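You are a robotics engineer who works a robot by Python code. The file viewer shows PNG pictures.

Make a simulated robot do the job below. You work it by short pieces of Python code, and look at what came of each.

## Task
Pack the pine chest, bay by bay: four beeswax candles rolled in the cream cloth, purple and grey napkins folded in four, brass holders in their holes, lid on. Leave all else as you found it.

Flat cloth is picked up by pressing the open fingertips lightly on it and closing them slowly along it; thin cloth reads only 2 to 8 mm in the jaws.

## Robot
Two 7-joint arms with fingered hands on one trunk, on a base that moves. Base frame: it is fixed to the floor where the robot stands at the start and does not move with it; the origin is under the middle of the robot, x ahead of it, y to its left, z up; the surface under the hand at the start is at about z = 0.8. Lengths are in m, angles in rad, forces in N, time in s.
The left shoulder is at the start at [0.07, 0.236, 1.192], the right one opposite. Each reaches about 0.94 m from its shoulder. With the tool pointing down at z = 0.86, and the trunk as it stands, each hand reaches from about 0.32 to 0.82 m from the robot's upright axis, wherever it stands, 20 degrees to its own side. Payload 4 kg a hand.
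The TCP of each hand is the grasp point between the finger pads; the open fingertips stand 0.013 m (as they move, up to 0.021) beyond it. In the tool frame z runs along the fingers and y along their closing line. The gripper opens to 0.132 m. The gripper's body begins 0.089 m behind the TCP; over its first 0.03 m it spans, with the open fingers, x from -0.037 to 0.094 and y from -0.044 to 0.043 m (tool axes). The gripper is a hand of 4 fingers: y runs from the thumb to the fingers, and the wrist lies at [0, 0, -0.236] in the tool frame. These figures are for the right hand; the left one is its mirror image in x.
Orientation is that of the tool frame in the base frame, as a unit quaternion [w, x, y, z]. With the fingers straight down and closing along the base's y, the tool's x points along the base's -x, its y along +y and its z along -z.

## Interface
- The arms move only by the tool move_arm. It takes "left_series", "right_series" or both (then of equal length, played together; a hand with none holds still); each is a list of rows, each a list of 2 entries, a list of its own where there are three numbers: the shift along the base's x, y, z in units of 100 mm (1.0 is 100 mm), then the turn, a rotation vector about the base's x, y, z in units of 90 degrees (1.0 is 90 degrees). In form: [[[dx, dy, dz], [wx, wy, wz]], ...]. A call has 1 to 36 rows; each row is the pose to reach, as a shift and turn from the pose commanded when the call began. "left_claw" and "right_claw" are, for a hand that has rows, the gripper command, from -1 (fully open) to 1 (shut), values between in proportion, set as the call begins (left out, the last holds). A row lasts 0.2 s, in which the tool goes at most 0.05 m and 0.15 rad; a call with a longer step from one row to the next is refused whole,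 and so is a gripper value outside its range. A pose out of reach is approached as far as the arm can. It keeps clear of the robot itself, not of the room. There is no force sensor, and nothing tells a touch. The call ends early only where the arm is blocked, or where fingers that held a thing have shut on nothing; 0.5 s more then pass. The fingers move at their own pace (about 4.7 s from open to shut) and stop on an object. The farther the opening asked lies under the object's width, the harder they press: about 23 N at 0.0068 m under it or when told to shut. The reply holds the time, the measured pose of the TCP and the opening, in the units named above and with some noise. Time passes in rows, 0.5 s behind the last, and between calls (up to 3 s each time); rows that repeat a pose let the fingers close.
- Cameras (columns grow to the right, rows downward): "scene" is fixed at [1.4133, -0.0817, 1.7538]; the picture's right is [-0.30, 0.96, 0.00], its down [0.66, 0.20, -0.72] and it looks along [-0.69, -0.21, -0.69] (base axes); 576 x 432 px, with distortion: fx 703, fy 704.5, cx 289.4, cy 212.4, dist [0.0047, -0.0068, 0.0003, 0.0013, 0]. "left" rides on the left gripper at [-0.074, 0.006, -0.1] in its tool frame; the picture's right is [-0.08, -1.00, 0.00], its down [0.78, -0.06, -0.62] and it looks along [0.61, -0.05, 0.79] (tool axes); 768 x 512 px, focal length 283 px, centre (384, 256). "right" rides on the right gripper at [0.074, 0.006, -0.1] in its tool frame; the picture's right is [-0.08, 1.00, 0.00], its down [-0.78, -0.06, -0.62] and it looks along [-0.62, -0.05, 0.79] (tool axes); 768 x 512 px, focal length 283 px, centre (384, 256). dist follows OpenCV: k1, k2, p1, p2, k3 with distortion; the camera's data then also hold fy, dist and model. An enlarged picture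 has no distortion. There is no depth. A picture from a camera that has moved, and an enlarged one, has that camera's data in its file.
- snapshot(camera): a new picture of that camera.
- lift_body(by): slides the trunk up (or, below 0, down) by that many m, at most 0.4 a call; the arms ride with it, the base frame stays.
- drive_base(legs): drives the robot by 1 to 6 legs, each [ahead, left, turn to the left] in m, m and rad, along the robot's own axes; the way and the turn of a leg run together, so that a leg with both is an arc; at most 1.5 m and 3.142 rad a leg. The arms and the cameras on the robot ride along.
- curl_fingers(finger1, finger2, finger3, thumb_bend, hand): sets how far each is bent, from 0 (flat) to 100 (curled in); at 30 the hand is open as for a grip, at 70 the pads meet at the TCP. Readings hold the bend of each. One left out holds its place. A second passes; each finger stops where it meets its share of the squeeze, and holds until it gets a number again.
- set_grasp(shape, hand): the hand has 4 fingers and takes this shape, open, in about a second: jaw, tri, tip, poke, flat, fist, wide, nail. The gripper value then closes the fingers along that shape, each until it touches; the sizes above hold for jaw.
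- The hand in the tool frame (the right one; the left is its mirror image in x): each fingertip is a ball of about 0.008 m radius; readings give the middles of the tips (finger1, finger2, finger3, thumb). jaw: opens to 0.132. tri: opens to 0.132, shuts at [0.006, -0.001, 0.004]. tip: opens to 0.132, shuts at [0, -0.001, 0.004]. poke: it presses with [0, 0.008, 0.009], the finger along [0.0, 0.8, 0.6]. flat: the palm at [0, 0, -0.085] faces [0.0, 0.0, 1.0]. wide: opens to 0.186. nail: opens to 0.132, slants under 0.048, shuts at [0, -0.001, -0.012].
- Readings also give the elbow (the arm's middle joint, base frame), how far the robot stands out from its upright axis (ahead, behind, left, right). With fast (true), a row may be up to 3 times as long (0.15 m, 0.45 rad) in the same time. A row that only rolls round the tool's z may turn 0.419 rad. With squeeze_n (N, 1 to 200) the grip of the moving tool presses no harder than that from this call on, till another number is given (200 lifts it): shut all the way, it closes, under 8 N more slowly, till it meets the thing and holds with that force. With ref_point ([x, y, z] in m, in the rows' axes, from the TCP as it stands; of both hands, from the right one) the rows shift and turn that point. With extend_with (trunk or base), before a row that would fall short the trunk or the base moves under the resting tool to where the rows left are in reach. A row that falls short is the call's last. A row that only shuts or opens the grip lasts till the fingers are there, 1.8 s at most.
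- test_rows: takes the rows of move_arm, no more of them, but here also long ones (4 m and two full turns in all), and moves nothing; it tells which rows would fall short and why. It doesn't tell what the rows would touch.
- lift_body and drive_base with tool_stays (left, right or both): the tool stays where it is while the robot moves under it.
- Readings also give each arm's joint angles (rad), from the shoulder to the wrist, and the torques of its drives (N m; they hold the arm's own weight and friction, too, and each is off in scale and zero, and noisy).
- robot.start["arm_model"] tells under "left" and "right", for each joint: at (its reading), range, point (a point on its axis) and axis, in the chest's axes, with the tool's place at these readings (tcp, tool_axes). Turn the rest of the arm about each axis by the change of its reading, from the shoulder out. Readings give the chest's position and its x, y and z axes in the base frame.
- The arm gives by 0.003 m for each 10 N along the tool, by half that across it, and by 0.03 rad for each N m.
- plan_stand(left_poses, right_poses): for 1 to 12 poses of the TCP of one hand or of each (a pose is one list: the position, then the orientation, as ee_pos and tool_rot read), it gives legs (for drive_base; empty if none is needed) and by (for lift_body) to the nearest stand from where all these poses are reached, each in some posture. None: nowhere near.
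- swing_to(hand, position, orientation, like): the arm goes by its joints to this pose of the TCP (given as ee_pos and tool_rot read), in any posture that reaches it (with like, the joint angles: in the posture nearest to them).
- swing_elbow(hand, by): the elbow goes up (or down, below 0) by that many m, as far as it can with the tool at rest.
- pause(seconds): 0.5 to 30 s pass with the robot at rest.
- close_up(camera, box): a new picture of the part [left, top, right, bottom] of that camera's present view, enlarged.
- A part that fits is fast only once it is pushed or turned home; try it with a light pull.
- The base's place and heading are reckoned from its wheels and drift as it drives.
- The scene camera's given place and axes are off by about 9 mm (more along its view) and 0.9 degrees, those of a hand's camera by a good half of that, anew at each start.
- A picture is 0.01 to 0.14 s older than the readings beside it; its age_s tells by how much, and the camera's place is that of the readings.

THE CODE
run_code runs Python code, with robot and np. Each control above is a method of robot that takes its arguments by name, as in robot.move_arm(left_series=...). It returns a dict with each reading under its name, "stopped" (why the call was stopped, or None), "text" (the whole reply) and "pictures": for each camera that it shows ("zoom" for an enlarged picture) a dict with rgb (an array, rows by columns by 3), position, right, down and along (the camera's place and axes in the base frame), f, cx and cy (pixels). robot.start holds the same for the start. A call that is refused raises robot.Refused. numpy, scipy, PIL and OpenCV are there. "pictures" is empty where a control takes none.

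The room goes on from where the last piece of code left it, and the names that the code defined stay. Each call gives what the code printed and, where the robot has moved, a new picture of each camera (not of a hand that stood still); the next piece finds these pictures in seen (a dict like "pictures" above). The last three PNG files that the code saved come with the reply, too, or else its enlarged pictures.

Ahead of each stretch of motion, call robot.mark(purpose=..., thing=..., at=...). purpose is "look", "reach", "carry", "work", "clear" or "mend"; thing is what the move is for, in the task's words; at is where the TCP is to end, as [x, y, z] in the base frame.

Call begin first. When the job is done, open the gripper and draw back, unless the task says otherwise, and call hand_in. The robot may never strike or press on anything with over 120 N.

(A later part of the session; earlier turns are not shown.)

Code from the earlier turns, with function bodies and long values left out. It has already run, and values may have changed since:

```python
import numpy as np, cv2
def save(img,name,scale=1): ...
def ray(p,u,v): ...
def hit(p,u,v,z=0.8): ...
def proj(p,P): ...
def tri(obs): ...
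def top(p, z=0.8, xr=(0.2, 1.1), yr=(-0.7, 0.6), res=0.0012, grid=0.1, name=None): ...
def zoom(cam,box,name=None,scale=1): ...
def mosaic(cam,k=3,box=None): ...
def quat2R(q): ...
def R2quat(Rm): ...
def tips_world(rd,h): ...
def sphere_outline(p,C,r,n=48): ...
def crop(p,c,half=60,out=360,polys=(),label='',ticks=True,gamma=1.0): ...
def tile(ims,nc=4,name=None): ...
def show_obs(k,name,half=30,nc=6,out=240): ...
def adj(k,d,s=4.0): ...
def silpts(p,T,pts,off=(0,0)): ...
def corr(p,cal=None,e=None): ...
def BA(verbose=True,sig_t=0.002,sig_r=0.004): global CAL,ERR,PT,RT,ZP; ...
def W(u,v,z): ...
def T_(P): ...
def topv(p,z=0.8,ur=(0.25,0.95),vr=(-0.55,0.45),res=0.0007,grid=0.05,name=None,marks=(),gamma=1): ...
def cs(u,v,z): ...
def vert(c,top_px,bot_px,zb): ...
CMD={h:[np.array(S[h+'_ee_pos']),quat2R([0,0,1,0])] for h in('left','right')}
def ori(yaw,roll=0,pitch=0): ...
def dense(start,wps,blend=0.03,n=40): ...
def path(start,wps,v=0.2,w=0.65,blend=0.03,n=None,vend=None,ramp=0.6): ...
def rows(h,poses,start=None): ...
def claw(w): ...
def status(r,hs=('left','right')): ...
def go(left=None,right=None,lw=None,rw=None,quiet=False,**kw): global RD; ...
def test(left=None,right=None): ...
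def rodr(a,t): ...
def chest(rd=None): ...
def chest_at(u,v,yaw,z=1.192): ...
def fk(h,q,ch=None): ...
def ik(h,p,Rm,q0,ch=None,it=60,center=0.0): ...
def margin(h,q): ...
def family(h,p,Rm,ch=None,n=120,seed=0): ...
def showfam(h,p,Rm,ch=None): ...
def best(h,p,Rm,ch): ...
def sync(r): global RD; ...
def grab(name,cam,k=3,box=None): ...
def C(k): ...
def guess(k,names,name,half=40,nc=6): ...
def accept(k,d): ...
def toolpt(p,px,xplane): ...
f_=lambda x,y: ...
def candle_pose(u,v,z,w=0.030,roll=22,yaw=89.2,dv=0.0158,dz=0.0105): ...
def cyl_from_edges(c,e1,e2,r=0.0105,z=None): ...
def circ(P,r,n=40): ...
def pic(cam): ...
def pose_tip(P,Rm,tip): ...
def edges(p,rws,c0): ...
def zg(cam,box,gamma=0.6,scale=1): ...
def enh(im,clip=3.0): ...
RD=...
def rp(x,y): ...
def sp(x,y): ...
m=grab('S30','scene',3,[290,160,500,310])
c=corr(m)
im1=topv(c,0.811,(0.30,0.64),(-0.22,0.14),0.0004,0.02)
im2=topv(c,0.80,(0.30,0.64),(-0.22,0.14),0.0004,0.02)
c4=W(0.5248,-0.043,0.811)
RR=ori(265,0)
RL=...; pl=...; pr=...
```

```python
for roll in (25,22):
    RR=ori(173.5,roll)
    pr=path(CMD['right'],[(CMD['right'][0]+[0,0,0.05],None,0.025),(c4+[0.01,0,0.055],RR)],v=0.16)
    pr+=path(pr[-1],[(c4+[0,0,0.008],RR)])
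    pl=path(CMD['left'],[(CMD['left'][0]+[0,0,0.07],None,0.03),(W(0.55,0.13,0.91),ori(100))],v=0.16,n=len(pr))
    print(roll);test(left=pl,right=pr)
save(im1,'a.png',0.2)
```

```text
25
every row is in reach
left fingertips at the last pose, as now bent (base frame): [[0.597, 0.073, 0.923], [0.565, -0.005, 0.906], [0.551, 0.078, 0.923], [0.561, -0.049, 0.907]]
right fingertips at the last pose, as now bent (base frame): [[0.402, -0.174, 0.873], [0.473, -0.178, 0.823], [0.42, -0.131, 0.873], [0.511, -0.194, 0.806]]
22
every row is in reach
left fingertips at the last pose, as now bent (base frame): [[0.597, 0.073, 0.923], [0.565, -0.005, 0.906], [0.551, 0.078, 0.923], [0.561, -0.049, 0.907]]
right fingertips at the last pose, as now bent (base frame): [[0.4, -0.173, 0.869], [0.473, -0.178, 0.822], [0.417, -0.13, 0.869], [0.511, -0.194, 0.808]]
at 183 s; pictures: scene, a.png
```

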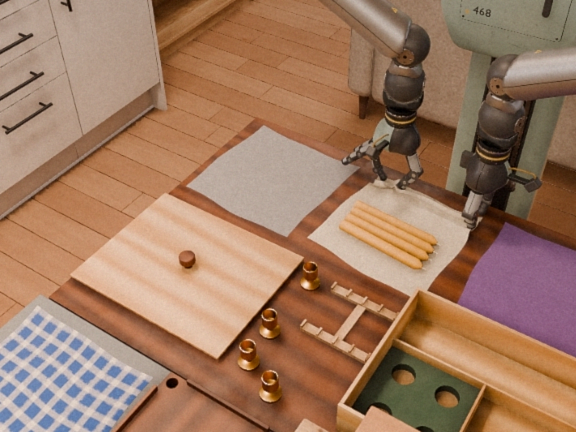

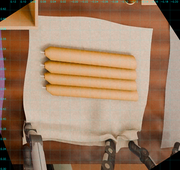

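```python
RR=ori(173.5,25)
pr=path(CMD['right'],[(CMD['right'][0]+[0,0,0.05],None,0.025),(c4+W(0.004,0,0.045),RR)],v=0.16)
pl=path(CMD['left'],[(CMD['left'][0]+[0,0,0.07],None,0.03),(W(0.56,0.115,0.885),ori(97))],v=0.16,n=len(pr))
robot.mark(purpose='reach',thing='beeswax candle',at=list(map(float,pr[-1][0])))
go(left=pl,right=pr,rw=0.023)
mr=grab('R31','right',3);ml=grab('L31','left',3);ms=grab('S31','scene',3,[290,160,500,310])
print(T_(tips_world(RD,'right')))
save(mr['rgb'],'a.png',0.5);save(ml['rgb'],'b.png',0.5);save(ms['rgb'],'c.png',0.6)
print(mr['rgb'].shape,ms['rgb'].shape)
```

```text
left uvz [0.5586 0.1149 0.8857] err mm [-1.4 -0.1  0.7] deg [-0.   0.1 -0.1] w 0.0276 bend [1.0, 61.0, 1.0, 62.0] q [ 2.    0.23 -2.22  1.6  -1.02  0.4  -1.73]
right uvz [ 0.5293 -0.043   0.8564] err mm [0.5 0.  0.4] deg [-0.1 -0.1 -0. ] w 0.0232 bend [1.0, 63.0, 3.0, 63.0] q [ 1.79  0.11 -2.19  1.18 -1.26  0.83 -0.4 ]
t 187.3 stopped None base [-0.0036, -0.0007, -0.226] chest z 1.1915
[[ 0.4401 -0.0555  0.9089]
 [ 0.5097 -0.0414  0.8595]
 [ 0.4455 -0.0106  0.9062]
 [ 0.546  -0.0453  0.845 ]]
(1536, 2304, 3) (450, 630, 3)
at 187 s; pictures: scene, right, left, a.png, b.png, c.png
```

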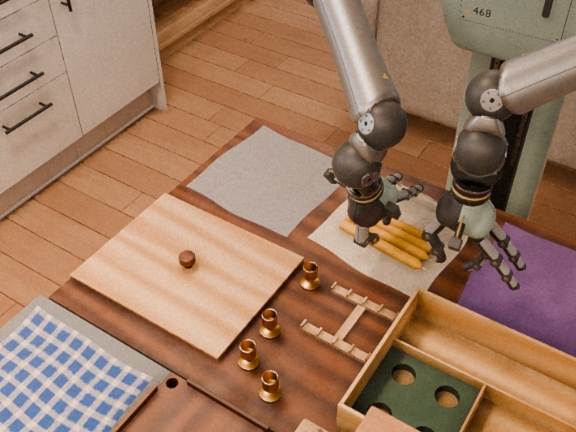

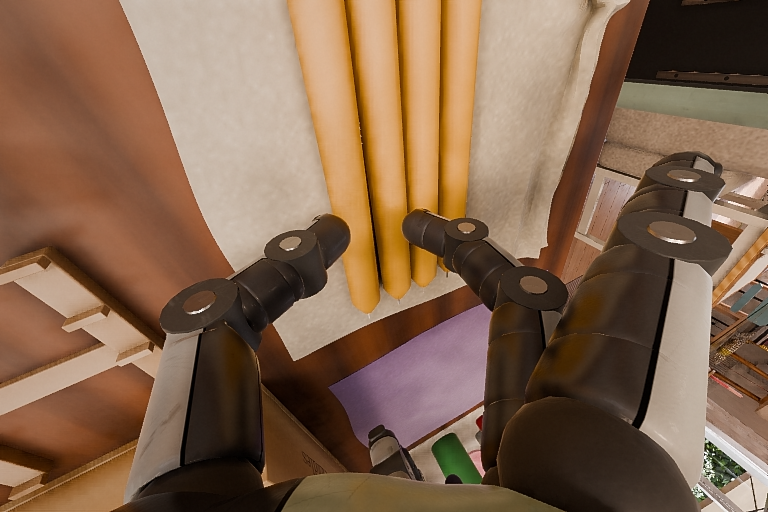

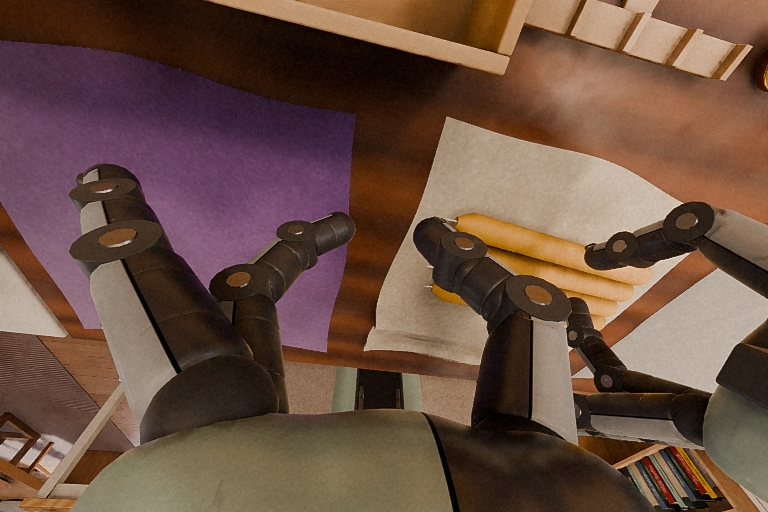

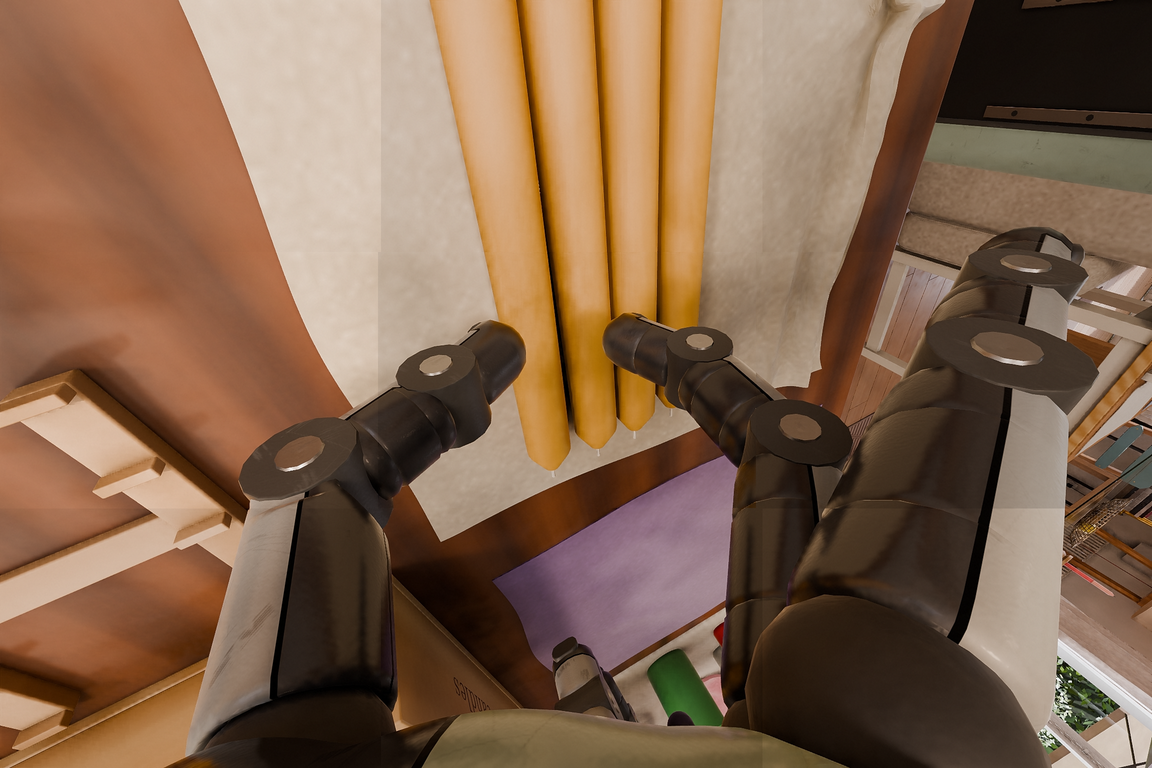

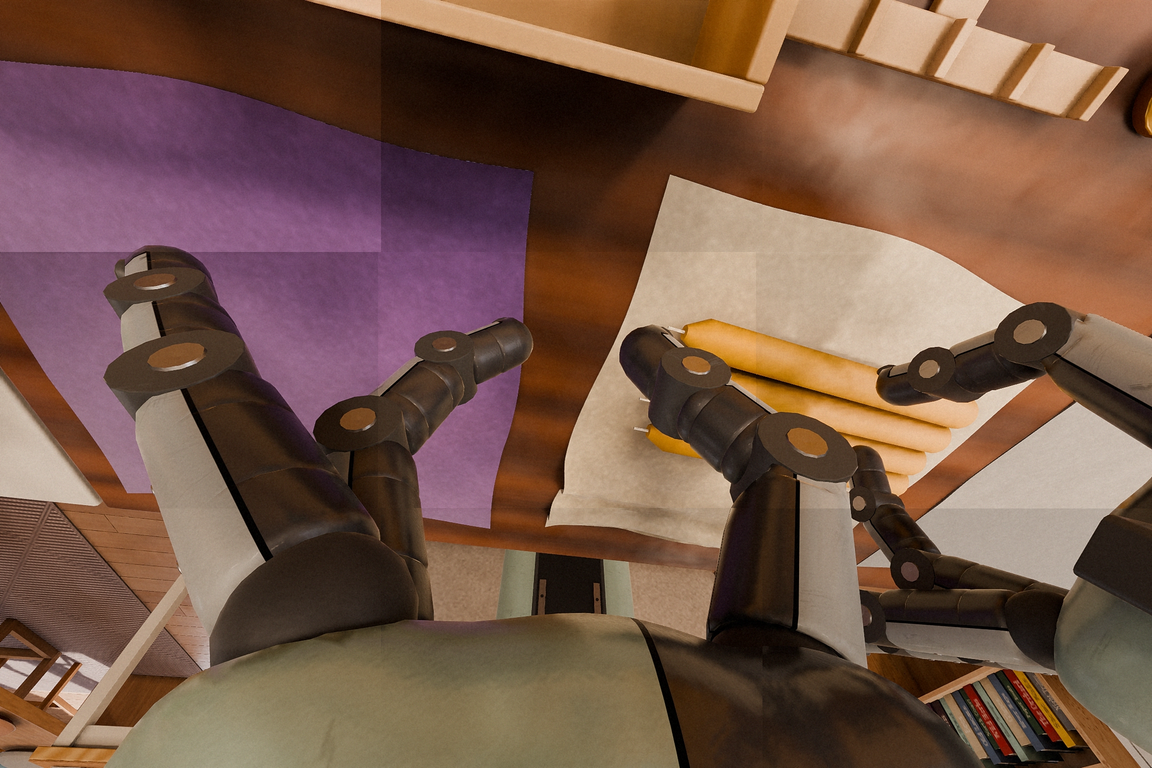

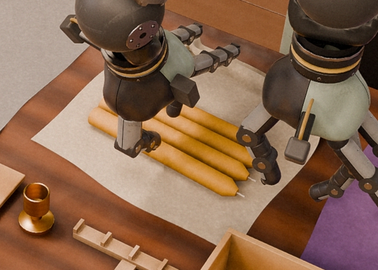

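```python
c=corr(mr)
def edge_fit(img,p0,p1,half=8,n=20,chan=None):
    g=img.astype(float); g=g[...,2] if chan is None else chan(g)
    p0=np.array(p0,float);p1=np.array(p1,float);d=(p1-p0)/np.linalg.norm(p1-p0);nn=np.array([-d[1],d[0]]);pts=[]
    from scipy.ndimage import map_coordinates,gaussian_filter
    g=gaussian_filter(g,1.0)
    for t in np.linspace(0.05,0.95,n):
        s=np.arange(-half,half+0.01,0.25);q=p0+(p1-p0)*t+s[:,None]*nn
        pr_=map_coordinates(g,[q[:,1],q[:,0]],order=1);k=np.argmax(np.abs(np.gradient(pr_)));pts.append(q[k])
    pts=np.array(pts)
    for _ in range(2):
        m=pts.mean(0);vv=np.linalg.svd(pts-m)[2];res=(pts-m)@vv[1];pts=pts[np.abs(res)<max(1,1.5*res.std())]
    return [m+vv[0]*((p0-m)@vv[0]),m+vv[0]*((p1-m)@vv[0])]
e1=edge_fit(mr['rgb'],(862,2),(992,610));e2=edge_fit(mr['rgb'],(1038,2),(1136,860),chan=lambda g:g[...,0])
print(e1,e2)
P,ax=cyl_from_edges(c,e1,e2)
P=T_(P);ax=T_(ax);f=lambda v:P+ax*(v-P[1])/ax[1]
print([f(v).round(4) for v in(-0.12,-0.043,0.04)])
def tang(c,e,z,side,r=0.0105):
    o,a=ray(c,*e[0]);_,b=ray(c,*e[1]);n=T_(np.cross(a,b));n/=np.linalg.norm(n);n*=np.sign(n[0])*side;o=T_(o)
    return [round(float(o[0]+(r-n[1]*(v-o[1])-n[2]*(z-o[2]))/n[0]),4) for v in(-0.12,-0.043,0.04)]
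print('c4',tang(c,e1,0.811,-1),tang(c,e2,0.811,1))
for nm,e in(('c3',((1186,2),(1219,610))),('c2',((1321,2),(1314,610))),('c1',((1440,2),(1397,630)))):
    ee=edge_fit(mr['rgb'],*e,chan=lambda g:g[...,0] if nm!='c1' else g[...,2]);print(nm,tang(c,ee,0.811,1))
print('FL by left cam',T_(hit(corr(ml),1340,351,0.80)),'purple FR',T_(hit(corr(ml),1066,341,0.80)),'chest corner',T_(hit(corr(ml),1512,224,0.868)))
save(crop(mr,(1080,600),300,600),'a.png')
```

```text
[array([859.2673,   2.5908]), array([990.652 , 610.2914])] [array([1032.2461,    2.7085]), array([1137.7841,  859.7803])]
[array([ 0.5174, -0.12  ,  0.8112]), array([ 0.5262, -0.043 ,  0.8117]), array([0.5357, 0.04  , 0.8124])]
c4 [0.5174, 0.526, 0.5354] [0.5173, 0.5259, 0.5352]
c3 [0.4961, 0.5026, 0.5097]
c2 [0.4748, 0.481, 0.4878]
c1 [0.4536, 0.4591, 0.465]
FL by left cam [0.5994 0.0824 0.8   ] purple FR [0.5901 0.1392 0.8   ] chest corner [0.6291 0.0826 0.868 ]
at 187 s; pictures: a.png
```

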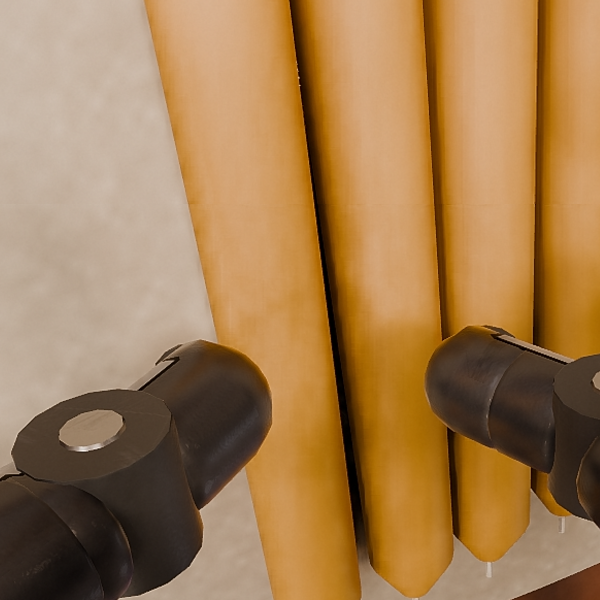

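```python
tp=np.array(RD['right_fingertips'])
F=W(0.5141,-0.042,0.8263)
g=pose_tip(F,RR,tp[1])
print(T_(g[0]),T_(g[0]+RR@tp[3]))
robot.mark(purpose='reach',thing='beeswax candle',at=list(map(float,g[0])))
go(right=path(CMD['right'],[(g[0]+[0,0,0.015],RR,0.01),g],v=0.08))
print(T_(tips_world(RD,'right')))
p2=(g[0]+RR@np.array([0,0.002,0]),RR)
go(right=[p2,p2,p2,p2],rw=0.0,squeeze_n=8)
print(T_(tips_world(RD,'right')))
save(zg('right',[240,110,540,310],0.8,1.3),'a.png')
```

```text
[ 0.5337 -0.0435  0.8232] [ 0.5504 -0.0458  0.8118]
right uvz [ 0.5349 -0.0427  0.8238] err mm [1.2 0.8 0.6] deg [-0.1 -0.1 -0. ] w 0.022 bend [1.0, 63.0, 3.0, 63.0] q [ 1.73  0.08 -2.22  1.11 -1.23  0.82 -0.42]
t 188.8 stopped None base [-0.0036, -0.0008, -0.226] chest z 1.1915
[[ 0.4458 -0.0552  0.8763]
 [ 0.5153 -0.0412  0.8269]
 [ 0.4511 -0.0103  0.8736]
 [ 0.5516 -0.045   0.8124]]
right uvz [ 0.5325 -0.0428  0.8245] err mm [0.6 0.5 0.4] deg [-0.1 -0.1 -0. ] w 0.0128 bend [7.0, 67.0, 9.0, 67.0] q [ 1.73  0.08 -2.22  1.12 -1.23  0.81 -0.41]
t 190.1 stopped None base [-0.0036, -0.0007, -0.226] chest z 1.1915
[[ 0.446  -0.0561  0.8716]
 [ 0.5174 -0.0405  0.826 ]
 [ 0.4515 -0.0095  0.8691]
 [ 0.5439 -0.0439  0.8152]]
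at 190 s; pictures: scene, right, a.png
```

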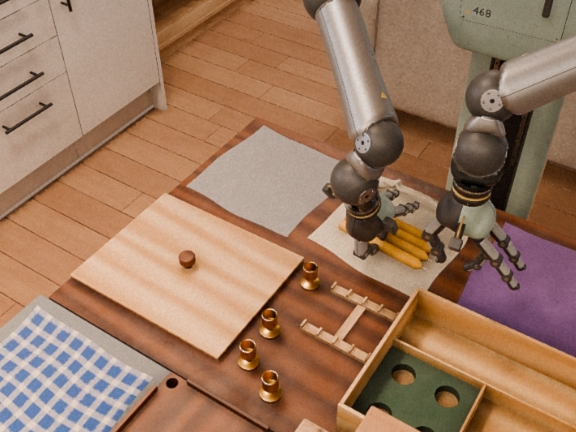

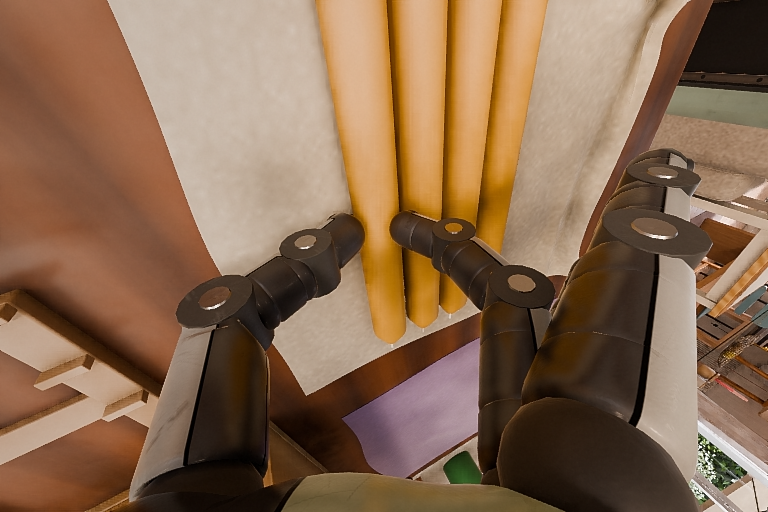

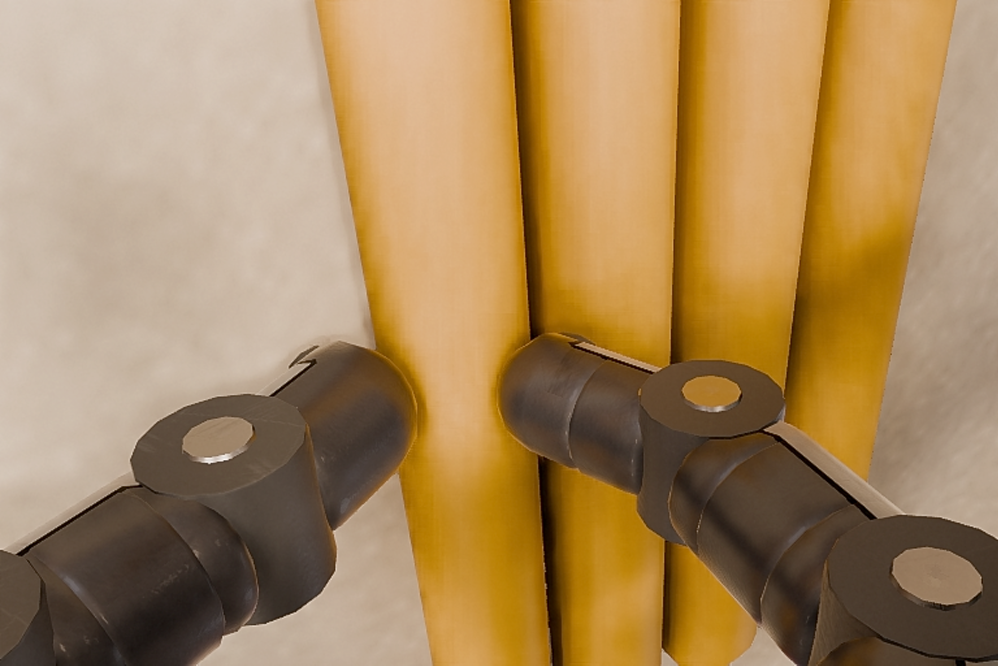

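```python
p0=CMD['right'][0].copy()
cand_tool=RR.T@(W(0.5262,-0.0425,0.8115)-np.array(RD['right_ee_pos']))
robot.mark(purpose='carry',thing='beeswax candle',at=list(map(float,p0+W(-0.034,0,0.019))))
go(right=path(CMD['right'],[(p0+W(-0.002,0,0.023),RR)],v=0.04))
print(T_(tips_world(RD,'right')))
save(zg('right',[240,110,540,310],0.8,1.3),'a.png')
save(zg('left',[400,170,680,350],0.8,1.3),'b.png')
```

```text
time_s: 191.7
left_ee_pos: [0.5689, -0.043, 0.8856]
left_tool_rot: [-0.001, 0.078, 0.997, 0.0]
left_width: 0.0276
left_shape: tip
left_bend: [1.0, 61.0, 1.0, 62.0]
left_fingertips: [[-0.0228, 0.1019, -0.0123], [0.0002, 0.0221, 0.005], [0.0229, 0.1032, -0.0121], [0.0002, -0.0235, 0.0034]]
left_joint angles: [2.004, 0.23, -2.218, 1.597, -1.019, 0.405, -1.731]
left_joint torques: [22.96, 0.31, 6.31, -3.51, -0.01, -0.1, 0.09]
left_elbow: [0.4451, 0.1958, 1.3189]
right_ee_pos: [0.498, -0.1873, 0.8468]
right_tool_rot: [-0.12, -0.542, 0.812, 0.179]
right_width: 0.0
right_shape: tip
right_bend: [4.0, 70.0, 2.0, 70.0]
right_fingertips: [[0.0229, 0.0984, -0.0078], [0.0004, 0.0066, 0.0067], [-0.0232, 0.1021, -0.0123], [0.0001, -0.0096, 0.0039]]
right_joint angles: [1.772, 0.101, -2.196, 1.162, -1.258, 0.82, -0.405]
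right_joint torques: [23.1, 0.62, 6.22, -2.61, -0.35, 0.38, -0.03]
right_elbow: [0.3499, -0.3311, 1.2431]
right joints allow a turn about the tool's z of: [3.491, -2.967]
trunk travel left (down, up): [-0.671, 0.269]
robot x, y, heading: [-0.0036, -0.0008, -0.226]
stands out: [0.69, 0.29, 0.37, 0.33]
chest position: [0.0052, -0.0011, 1.1915]
chest axes: [[0.9748, -0.2232, -0.0045], [0.2232, 0.9748, -0.0002], [0.0044, -0.0008, 1.0]]
stopped in row 6 (right hand): the held thing left the tool; the commanded pose is now the measured one
right uvz [ 0.5303 -0.0428  0.8468] err mm [ 0.4  0.5 -0.3] deg [-0.1 -0.1 -0. ] w 0.0 bend [4.0, 70.0, 2.0, 70.0] q [ 1.77  0.1  -2.2   1.16 -1.26  0.82 -0.4 ]
t 191.7 stopped stopped in row 6 (right hand): the held thing left the tool; the commanded pose is now the measured one base [-0.0036, -0.0008, -0.226] chest z 1.1915
[[ 0.4423 -0.0557  0.8953]
 [ 0.5215 -0.0422  0.8435]
 [ 0.4461 -0.0097  0.9009]
 [ 0.5373 -0.0437  0.8392]]
at 192 s; pictures: scene, right, a.png, b.png
```

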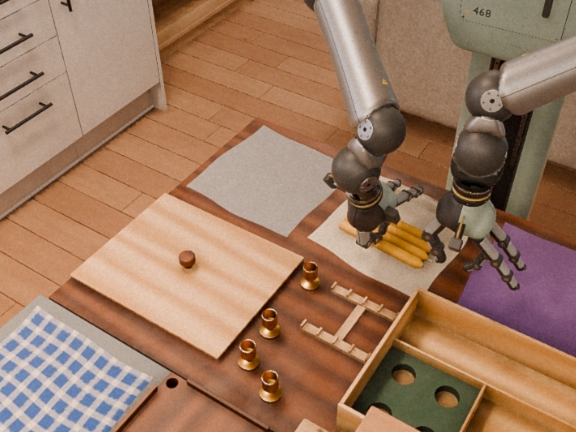

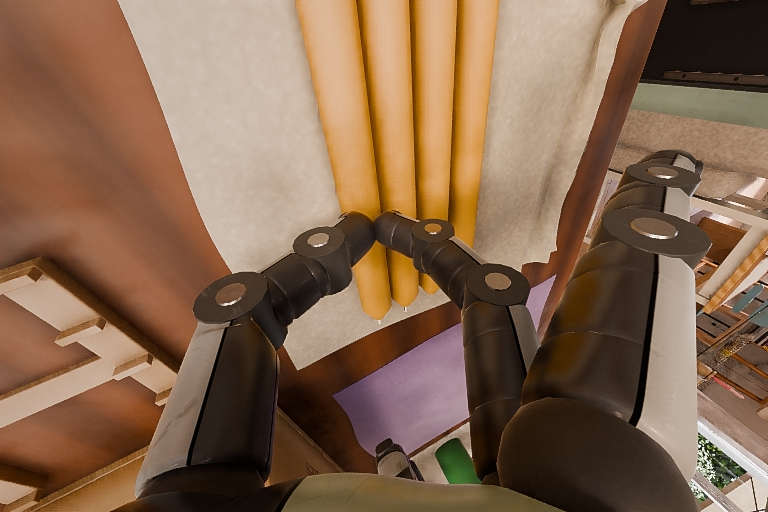

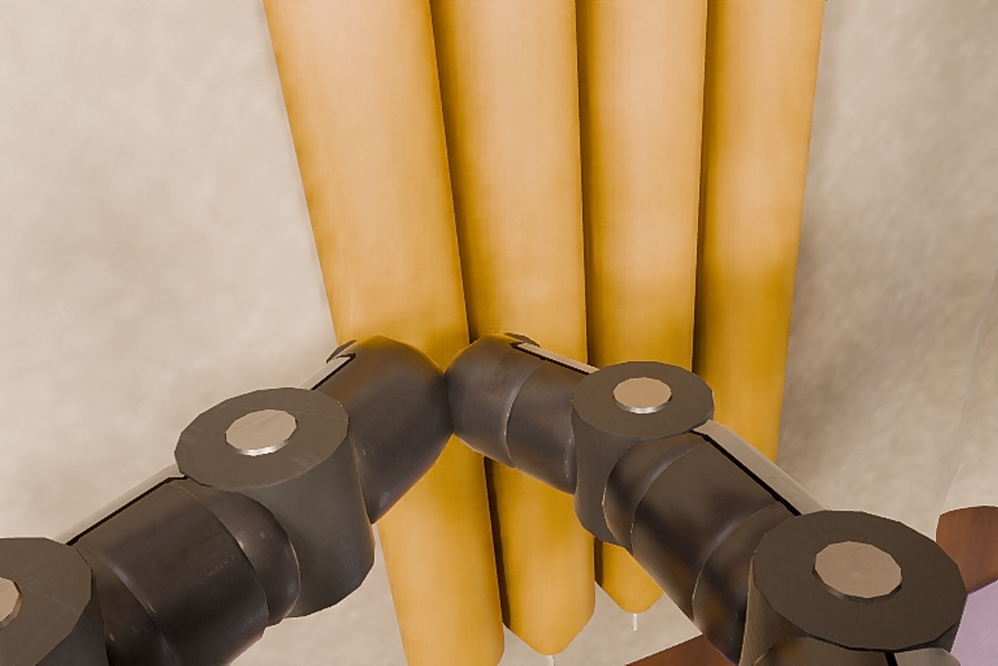

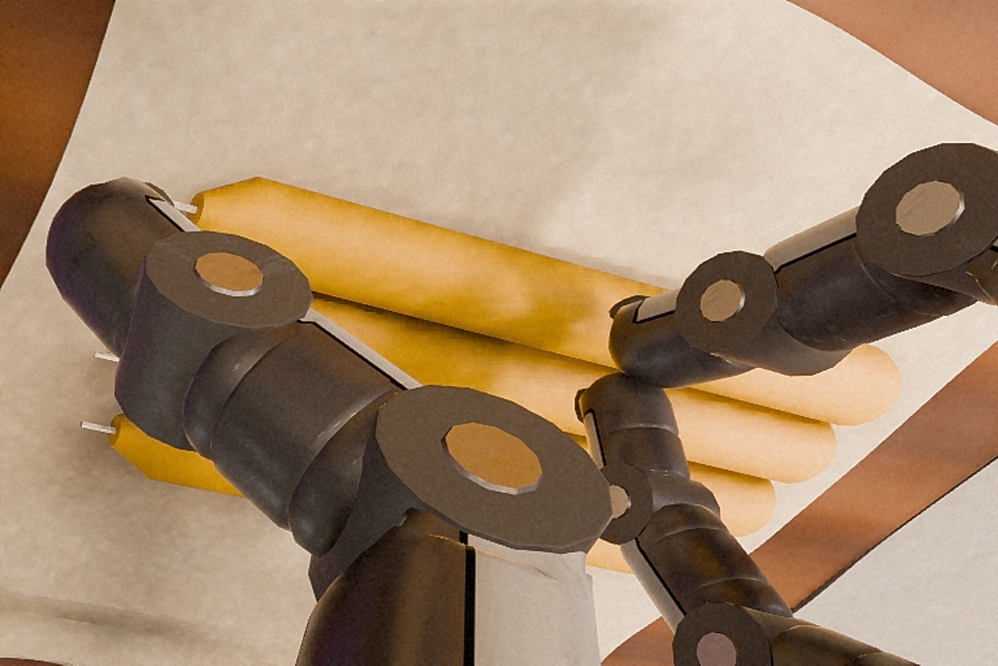

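```python
sync(RD)
mr=grab('R32','right',3);c=corr(mr)
e1=edge_fit(mr['rgb'],(885,2),(1005,600),half=12);print(e1,tang(c,e1,0.8115,-1))
e2=edge_fit(mr['rgb'],(1068,2),(1142,600),half=12,chan=lambda g:g[...,0]);print(e2,tang(c,e2,0.8115,1))
e3=edge_fit(mr['rgb'],(1226,2),(1248,600),half=12,chan=lambda g:g[...,0]);print(e3,tang(c,e3,0.8115,1))
save(crop(mr,(1100,400),400,800,polys=[e1,e2,e3]),'a.png')
```

```text
[array([884.7841,   2.047 ]), array([1014.546 ,  597.9212])] [0.5175, 0.5246, 0.5322]
[array([1067.997 ,    2.0003]), array([1138.1544,  600.4508])] [0.5176, 0.5246, 0.5322]
[array([1226.344 ,    1.9878]), array([1247.531 ,  600.0166])] [0.4966, 0.5031, 0.51]
at 192 s; pictures: a.png
```

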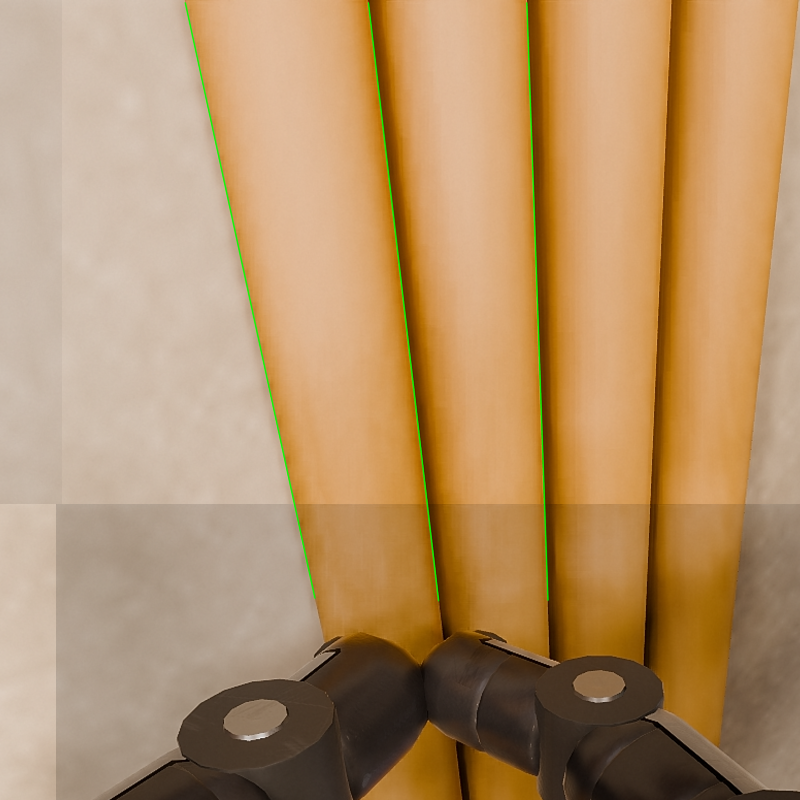

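```python
RR2=ori(174.8,14)
ft=np.array([0,0.0235,0.005])
d=np.array([np.cos(np.radians(-5.2)),np.sin(np.radians(-5.2)),0])
C0=np.array([0.5246,-0.043,0.8115])
def Fp(s,rad=0.0173):
    ph=np.radians(119)-s/0.0185
    return pose_tip(W(*(C0+d*(s+rad*np.cos(ph))+[0,0,rad*np.sin(ph)])),RR2,ft)
robot.mark(purpose='mend',thing='beeswax candle',at=list(map(float,Fp(0.018)[0])))
go(right=[tuple(CMD['right'])],rw=0.032,squeeze_n=8,quiet=True)
print(RD['right_width'],RD['right_fingertips'])
p=path(CMD['right'],[(Fp(0,0.027)[0],RR2,0.005),Fp(0)],v=0.06)
p+=[p[-1]]+[Fp(s) for s in (0.001,0.003,0.006,0.009,0.012,0.015,0.017,0.018)]
e=p[-1];p+=[e,(e[0]+[0,0,0.002],RR2),(e[0]+W(-0.001,0,0.006),RR2),(e[0]+W(-0.006,0,0.009),RR2)]
go(right=p)
print(T_(tips_world(RD,'right')))
mr=grab('R33','right',3);save(crop(mr,(1100,500),500,800),'a.png')
```

```text
0.0332 [[0.0227, 0.1035, -0.0119], [-0.0001, 0.0241, 0.0056], [-0.023, 0.1037, -0.0117], [0.0004, -0.025, 0.0028]]
right uvz [ 0.5673 -0.0478  0.8354] err mm [-0.8 -0.3  0.3] deg [0.3 0.2 0.1] w 0.0316 bend [1.0, 60.0, 1.0, 60.0] q [ 1.78  0.14 -2.16  1.22 -1.19  0.61 -0.36]
t 197.2 stopped None base [-0.0036, -0.0008, -0.226] chest z 1.1915
[[ 0.4683 -0.062   0.8722]
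 [ 0.5424 -0.0459  0.8351]
 [ 0.4721 -0.0164  0.8722]
 [ 0.5908 -0.0502  0.8266]]
at 197 s; pictures: scene, right, a.png
```

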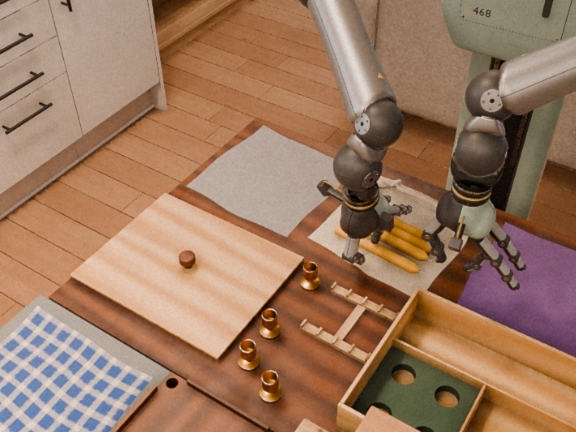

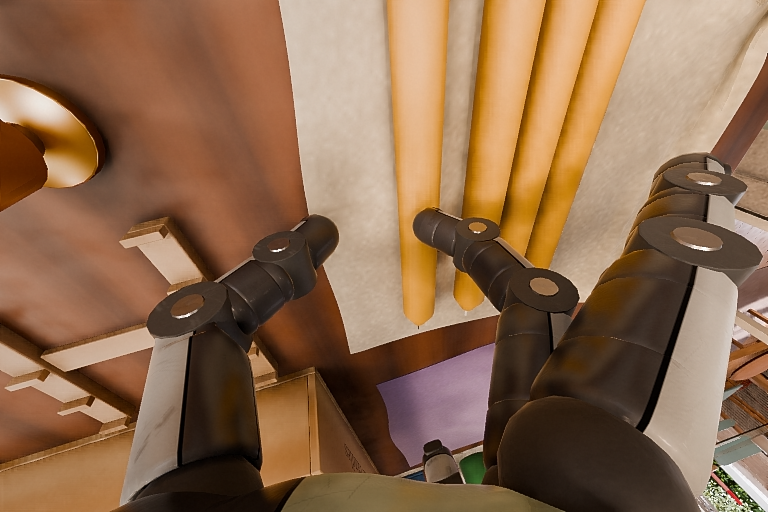

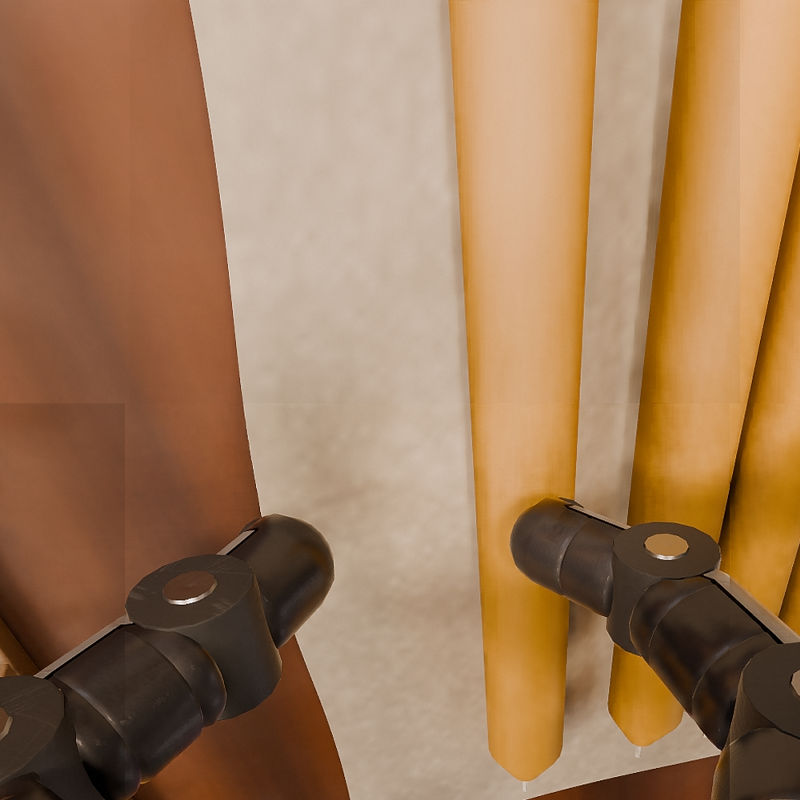

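```python
c=corr(mr)
k=1.25
def E(a,b,ch=None): return edge_fit(mr['rgb'],(600+a[0]*k,a[1]*k),(600+b[0]*k,b[1]*k),half=10,chan=ch)
e1=E((449,2),(484,680));e2=E((599,2),(576,480));e3=E((681,2),(629,510));e4=E((799,160),(724,530),lambda g:g[...,0])
print('c4',tang(c,e1,0.8115,-1),tang(c,e2,0.8115,1));print('c3',tang(c,e3,0.8115,-1),tang(c,e4,0.8115,1))
e5=edge_fit(mr['rgb'],(1797,2),(1580,750),half=10,chan=lambda g:g[...,0]);e6=edge_fit(mr['rgb'],(1938,2),(1660,790),half=10)
print('c2',tang(c,e5,0.8115,1),'c1',tang(c,e6,0.8115,1))
save(crop(mr,(1500,500),500,800,polys=[e1,e2,e3,e4,e5,e6]),'a.png')
```

```text
c4 [0.5339, 0.5404, 0.5475] [0.534, 0.5405, 0.5476]
c3 [0.4971, 0.5037, 0.5108] [0.4973, 0.5038, 0.5107]
c2 [0.4751, 0.4813, 0.4881] c1 [0.4539, 0.4594, 0.4654]
at 197 s; pictures: a.png
```

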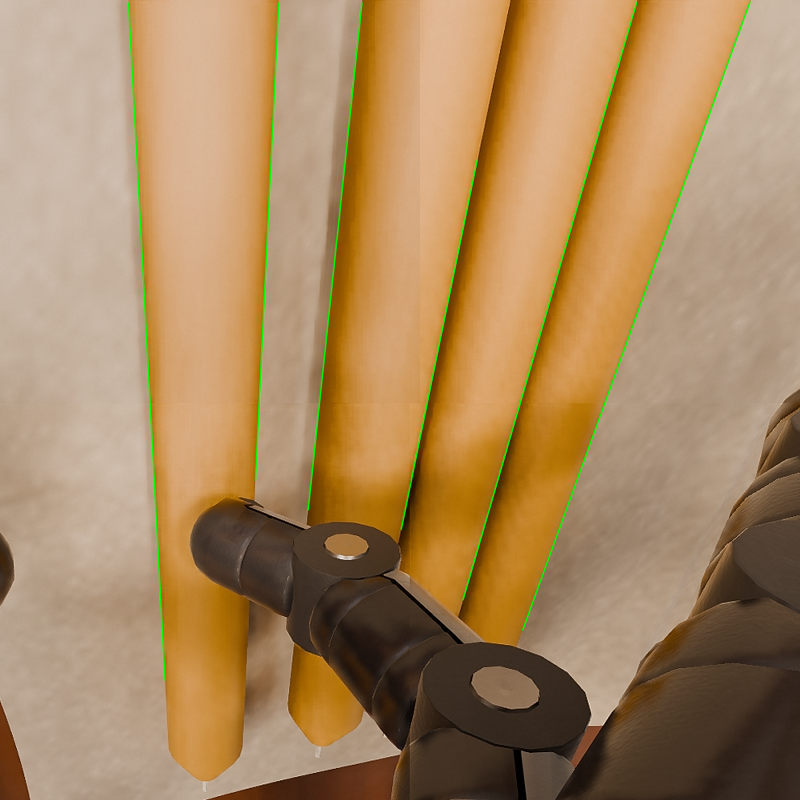

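```python
ft=np.array([0,0.0207,0.005])
g=pose_tip(W(0.5226,-0.0415,0.8192),RR2,ft)
robot.mark(purpose='reach',thing='beeswax candle',at=list(map(float,g[0])))
go(right=path(CMD['right'],[(g[0]+[0,0,0.016],RR2,0.008),g],v=0.05),rw=0.027)
print(T_(tips_world(RD,'right')))
p2=(g[0]+RR2@np.array([0,0.0018,0]),RR2)
go(right=[p2,p2,p2],rw=0.0,squeeze_n=8)
print(T_(tips_world(RD,'right')))
save(zg('right',[240,110,540,310],0.8,1.0),'a.png')
```

```text
right uvz [ 0.5433 -0.044   0.8209] err mm [-0.5 -0.5  1.9] deg [ 0.2  0.1 -0. ] w 0.0272 bend [1.0, 62.0, 3.0, 62.0] q [ 1.75  0.18 -2.12  1.33 -1.17  0.53 -0.29]
t 199.1 stopped None base [-0.0036, -0.0008, -0.226] chest z 1.1916
[[ 0.4456 -0.0582  0.8561]
 [ 0.5206 -0.0416  0.8207]
 [ 0.4525 -0.0125  0.8544]
 [ 0.5651 -0.0451  0.8118]]
right uvz [ 0.5419 -0.0438  0.8199] err mm [-0.2 -0.6  0.4] deg [0.1 0.1 0. ] w 0.0168 bend [3.0, 65.0, 5.0, 65.0] q [ 1.75  0.18 -2.12  1.34 -1.17  0.52 -0.28]
t 200.1 stopped None base [-0.0036, -0.0008, -0.226] chest z 1.1915
[[ 0.4459 -0.0583  0.854 ]
 [ 0.5244 -0.0429  0.8188]
 [ 0.4518 -0.013   0.8516]
 [ 0.5586 -0.045   0.8123]]
at 200 s; pictures: scene, right, a.png
```

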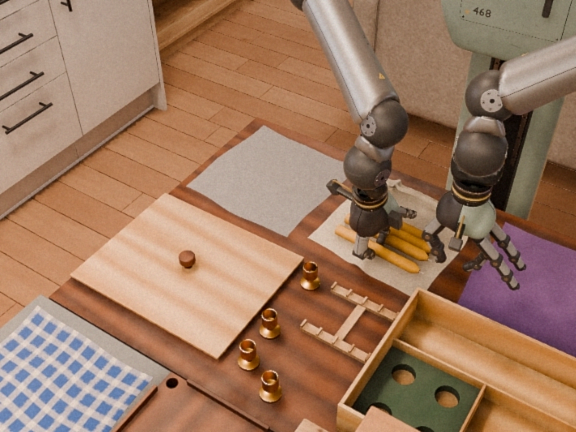

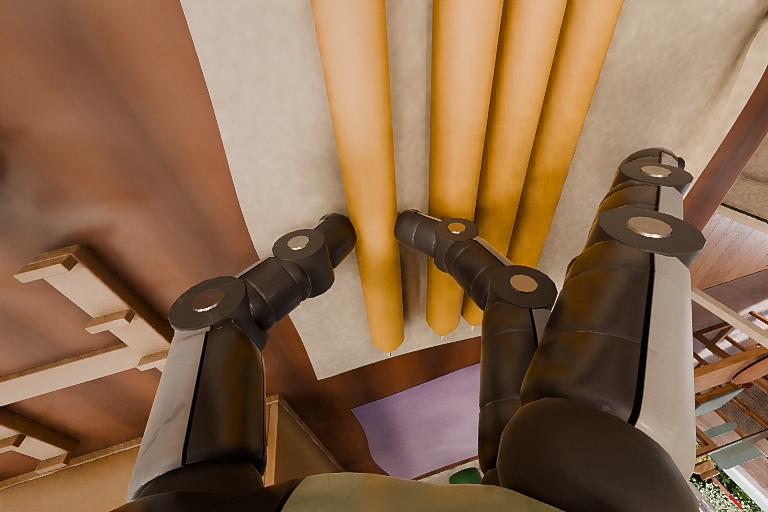

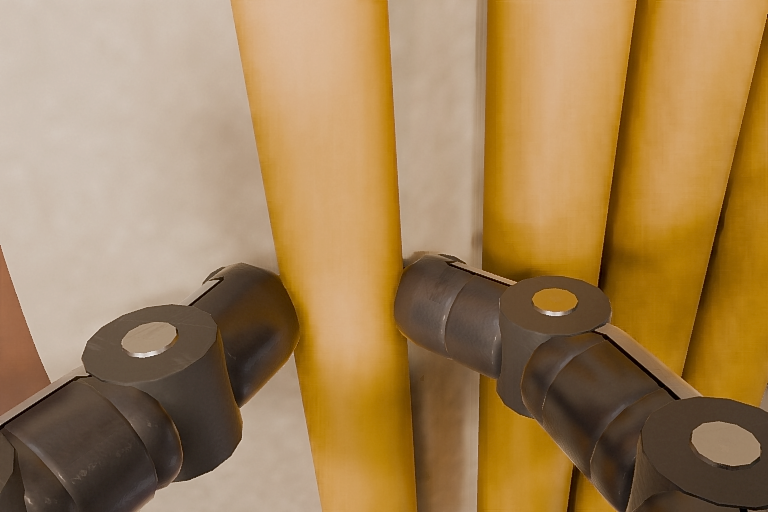

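```python
cand_tool=RR2.T@(W(0.5408,-0.0435,0.8115)-np.array(RD['right_ee_pos']))
RR3=ori(175.2,5)
gp=pose_tip(W(0.4925,-0.0435,0.8292),RR3,cand_tool)
p0=CMD['right'][0].copy()
robot.mark(purpose='carry',thing='beeswax candle',at=list(map(float,gp[0])))
go(right=path(CMD['right'],[(p0+W(0,0,0.028),RR2,0.012),(gp[0]+[0,0,0.008],RR3)],v=0.07))
print(T_(tips_world(RD,'right')))
mr=grab('R34','right',3);save(crop(mr,(1200,550),550,900),'a.png')
save(zg('scene',[320,190,460,290],0.9,1.3),'b.png')
```

```text
right uvz [ 0.4917 -0.0442  0.8458] err mm [-0.5 -0.5  0.1] deg [ 0.2  0.3 -0. ] w 0.016 bend [22.0, 66.0, 22.0, 65.0] q [ 1.84  0.32 -2.04  1.75 -1.15  0.27 -0.02]
t 202.7 stopped None base [-0.0036, -0.0008, -0.226] chest z 1.1915
[[ 0.4081 -0.0602  0.851 ]
 [ 0.4767 -0.0432  0.8419]
 [ 0.4115 -0.0145  0.8503]
 [ 0.5091 -0.0446  0.8411]]
at 203 s; pictures: scene, right, a.png, b.png
```

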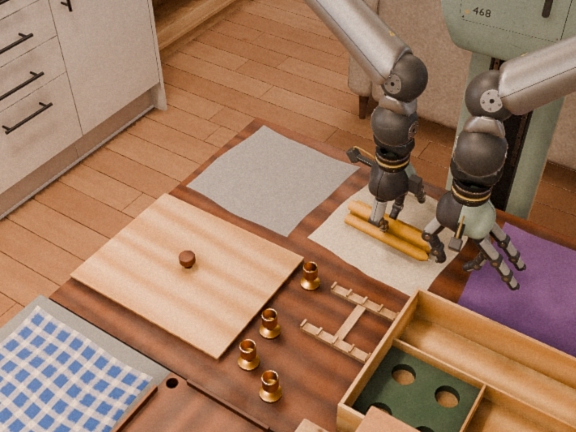

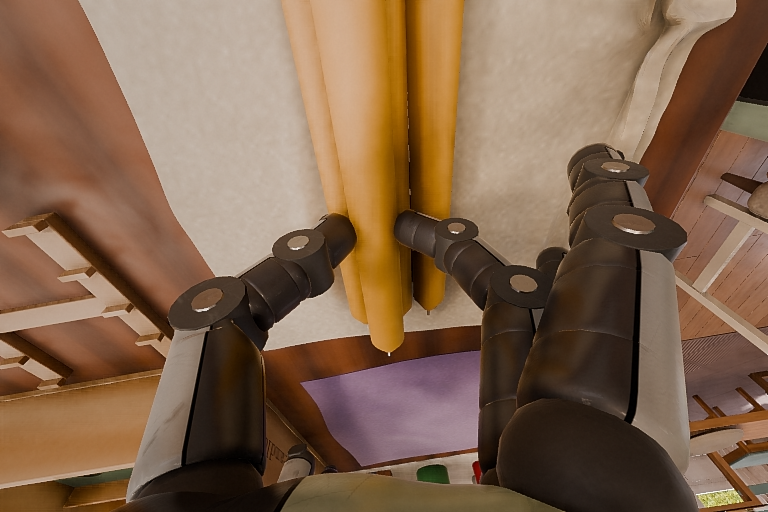

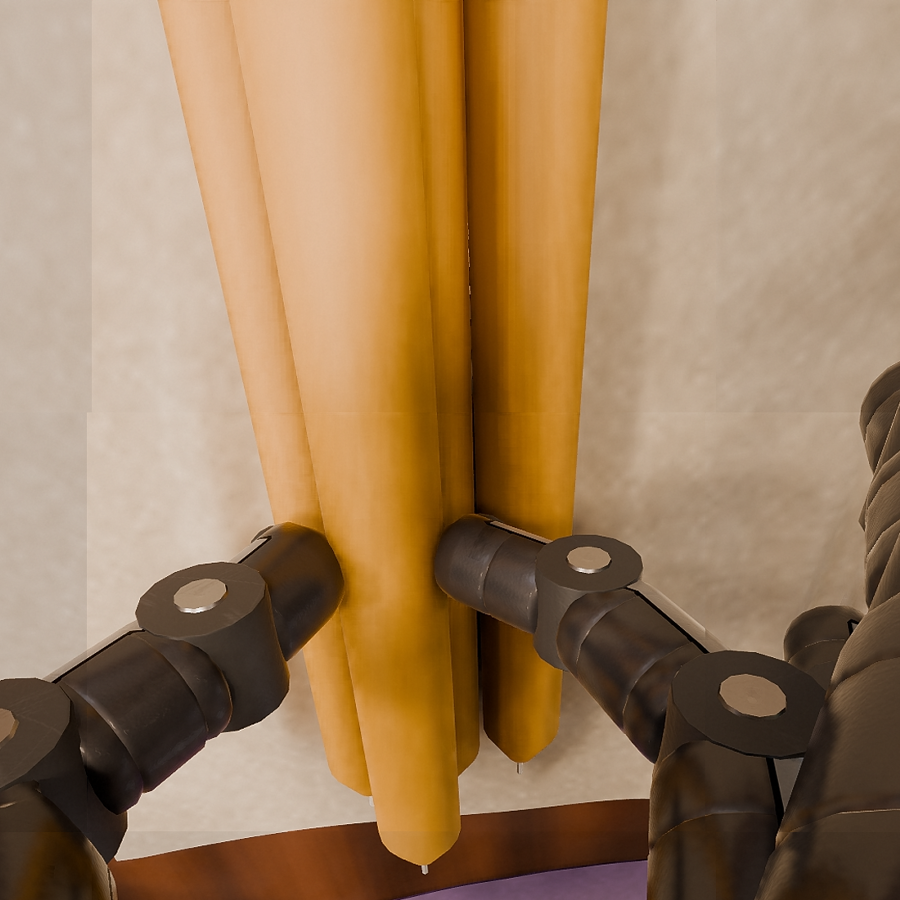

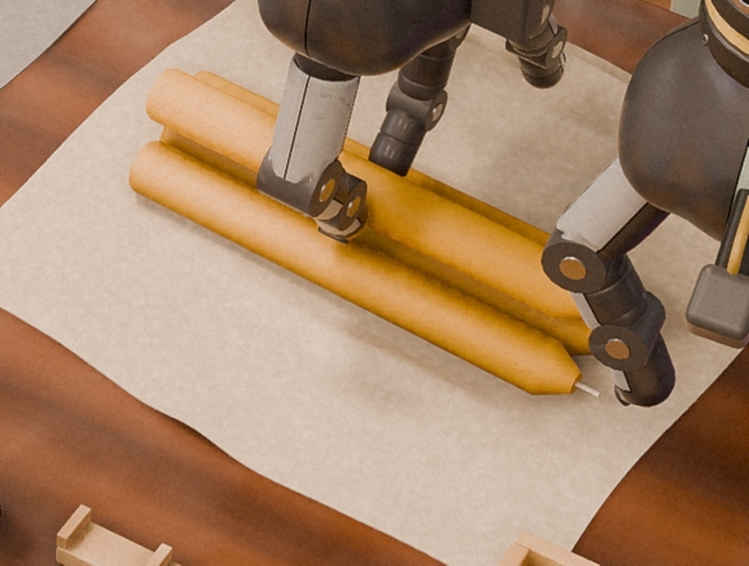

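```python
c=corr(mr);k=1100/900
def E(a,b,ch=None,half=8): return edge_fit(mr['rgb'],(650+a[0]*k,a[1]*k),(650+b[0]*k,b[1]*k),half=half,chan=ch)
e1=E((230,2),(378,820),lambda g:g[...,1]);e2=[(650+414*k,2),(650+460*k,830*k)]
P,ax=cyl_from_edges(c,e1,e2);P=T_(P);ax=T_(ax);print([ (P+ax*(v-P[1])/ax[1]).round(4) for v in(-0.12,-0.043,0.04)])
print(tang(c,e1,0.8375,-1),tang(c,e2,0.8375,1))
print('c3',tang(c,E((160,2),(272,520)),0.8115,-1),'c1',tang(c,E((607,2),(574,520)),0.8115,1))
save(crop(mr,(1200,550),550,600,polys=[e1,e2]),'a.png')
```

```text
[array([ 0.4855, -0.12  ,  0.8374]), array([ 0.4916, -0.043 ,  0.8364]), array([0.4982, 0.04  , 0.8355])]
[0.4855, 0.4915, 0.498] [0.4856, 0.4917, 0.4984]
c3 [0.4978, 0.5043, 0.5112] c1 [0.455, 0.4605, 0.4665]
at 203 s; pictures: a.png
```

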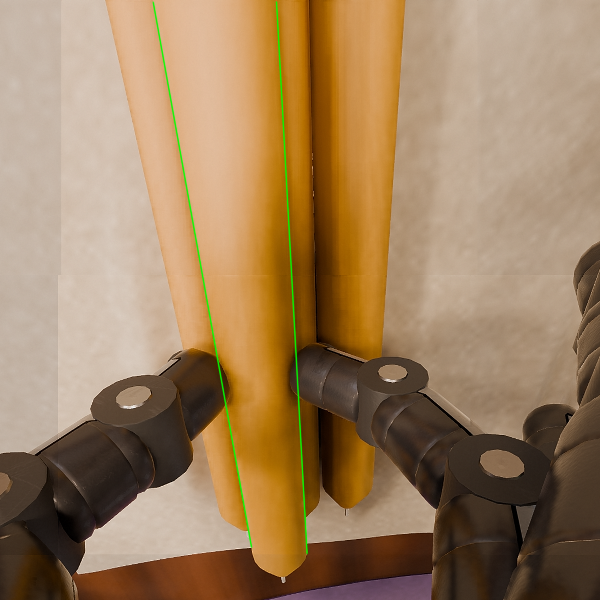

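```python
g=(CMD['right'][0]+W(0.0015,0,-0.0078),RR3)
go(right=path(CMD['right'],[g],v=0.025),quiet=True)
robot.mark(purpose='clear',thing='beeswax candle',at=list(map(float,g[0]+[0,0,0.03])))
go(right=[g],rw=0.028,quiet=True)
print(RD['right_width'])
RRf=ori(264,0);RLf=ori(93,0)
pr=path(CMD['right'],[(g[0]+[0,0,0.04],RR3,0.02),(W(0.571,-0.146,0.845),RRf)],v=0.14,w=0.7)
pl=path(CMD['left'],[(W(0.575,0.08,0.885),RLf,0.02),(W(0.589,0.056,0.845),RLf)],v=0.1)
pl=[tuple(CMD['left'])]*(len(pr)-len(pl))+pl
robot.mark(purpose='reach',thing='cream cloth',at=list(map(float,pr[-1][0])))
go(left=pl,right=pr)
mr=grab('R35','right',3);ml=grab('L35','left',3)
save(topv(corr(mr),0.80,(0.44,0.64),(-0.22,0.02),0.0003,0.02),'a.png')
save(topv(corr(ml),0.80,(0.44,0.64),(-0.10,0.14),0.0003,0.02),'b.png')
```

```text
0.028
left uvz [0.589  0.0556 0.8446] err mm [-0.  -0.4 -0.4] deg [ 0.1  0.  -0.1] w 0.0276 bend [1.0, 61.0, 1.0, 62.0] q [ 1.89  0.03 -2.24  1.34 -0.98  0.44 -1.8 ]
right uvz [ 0.5707 -0.1457  0.8448] err mm [-0.3  0.3 -0.2] deg [ 0.1 -0.1 -0. ] w 0.028 bend [0.0, 61.0, 2.0, 61.0] q [ 1.91  0.46 -2.2   1.66 -1.07  0.26 -1.82]
t 209.6 stopped None base [-0.0036, -0.0008, -0.226] chest z 1.1916
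at 210 s; pictures: scene, right, left, a.png, b.png
```

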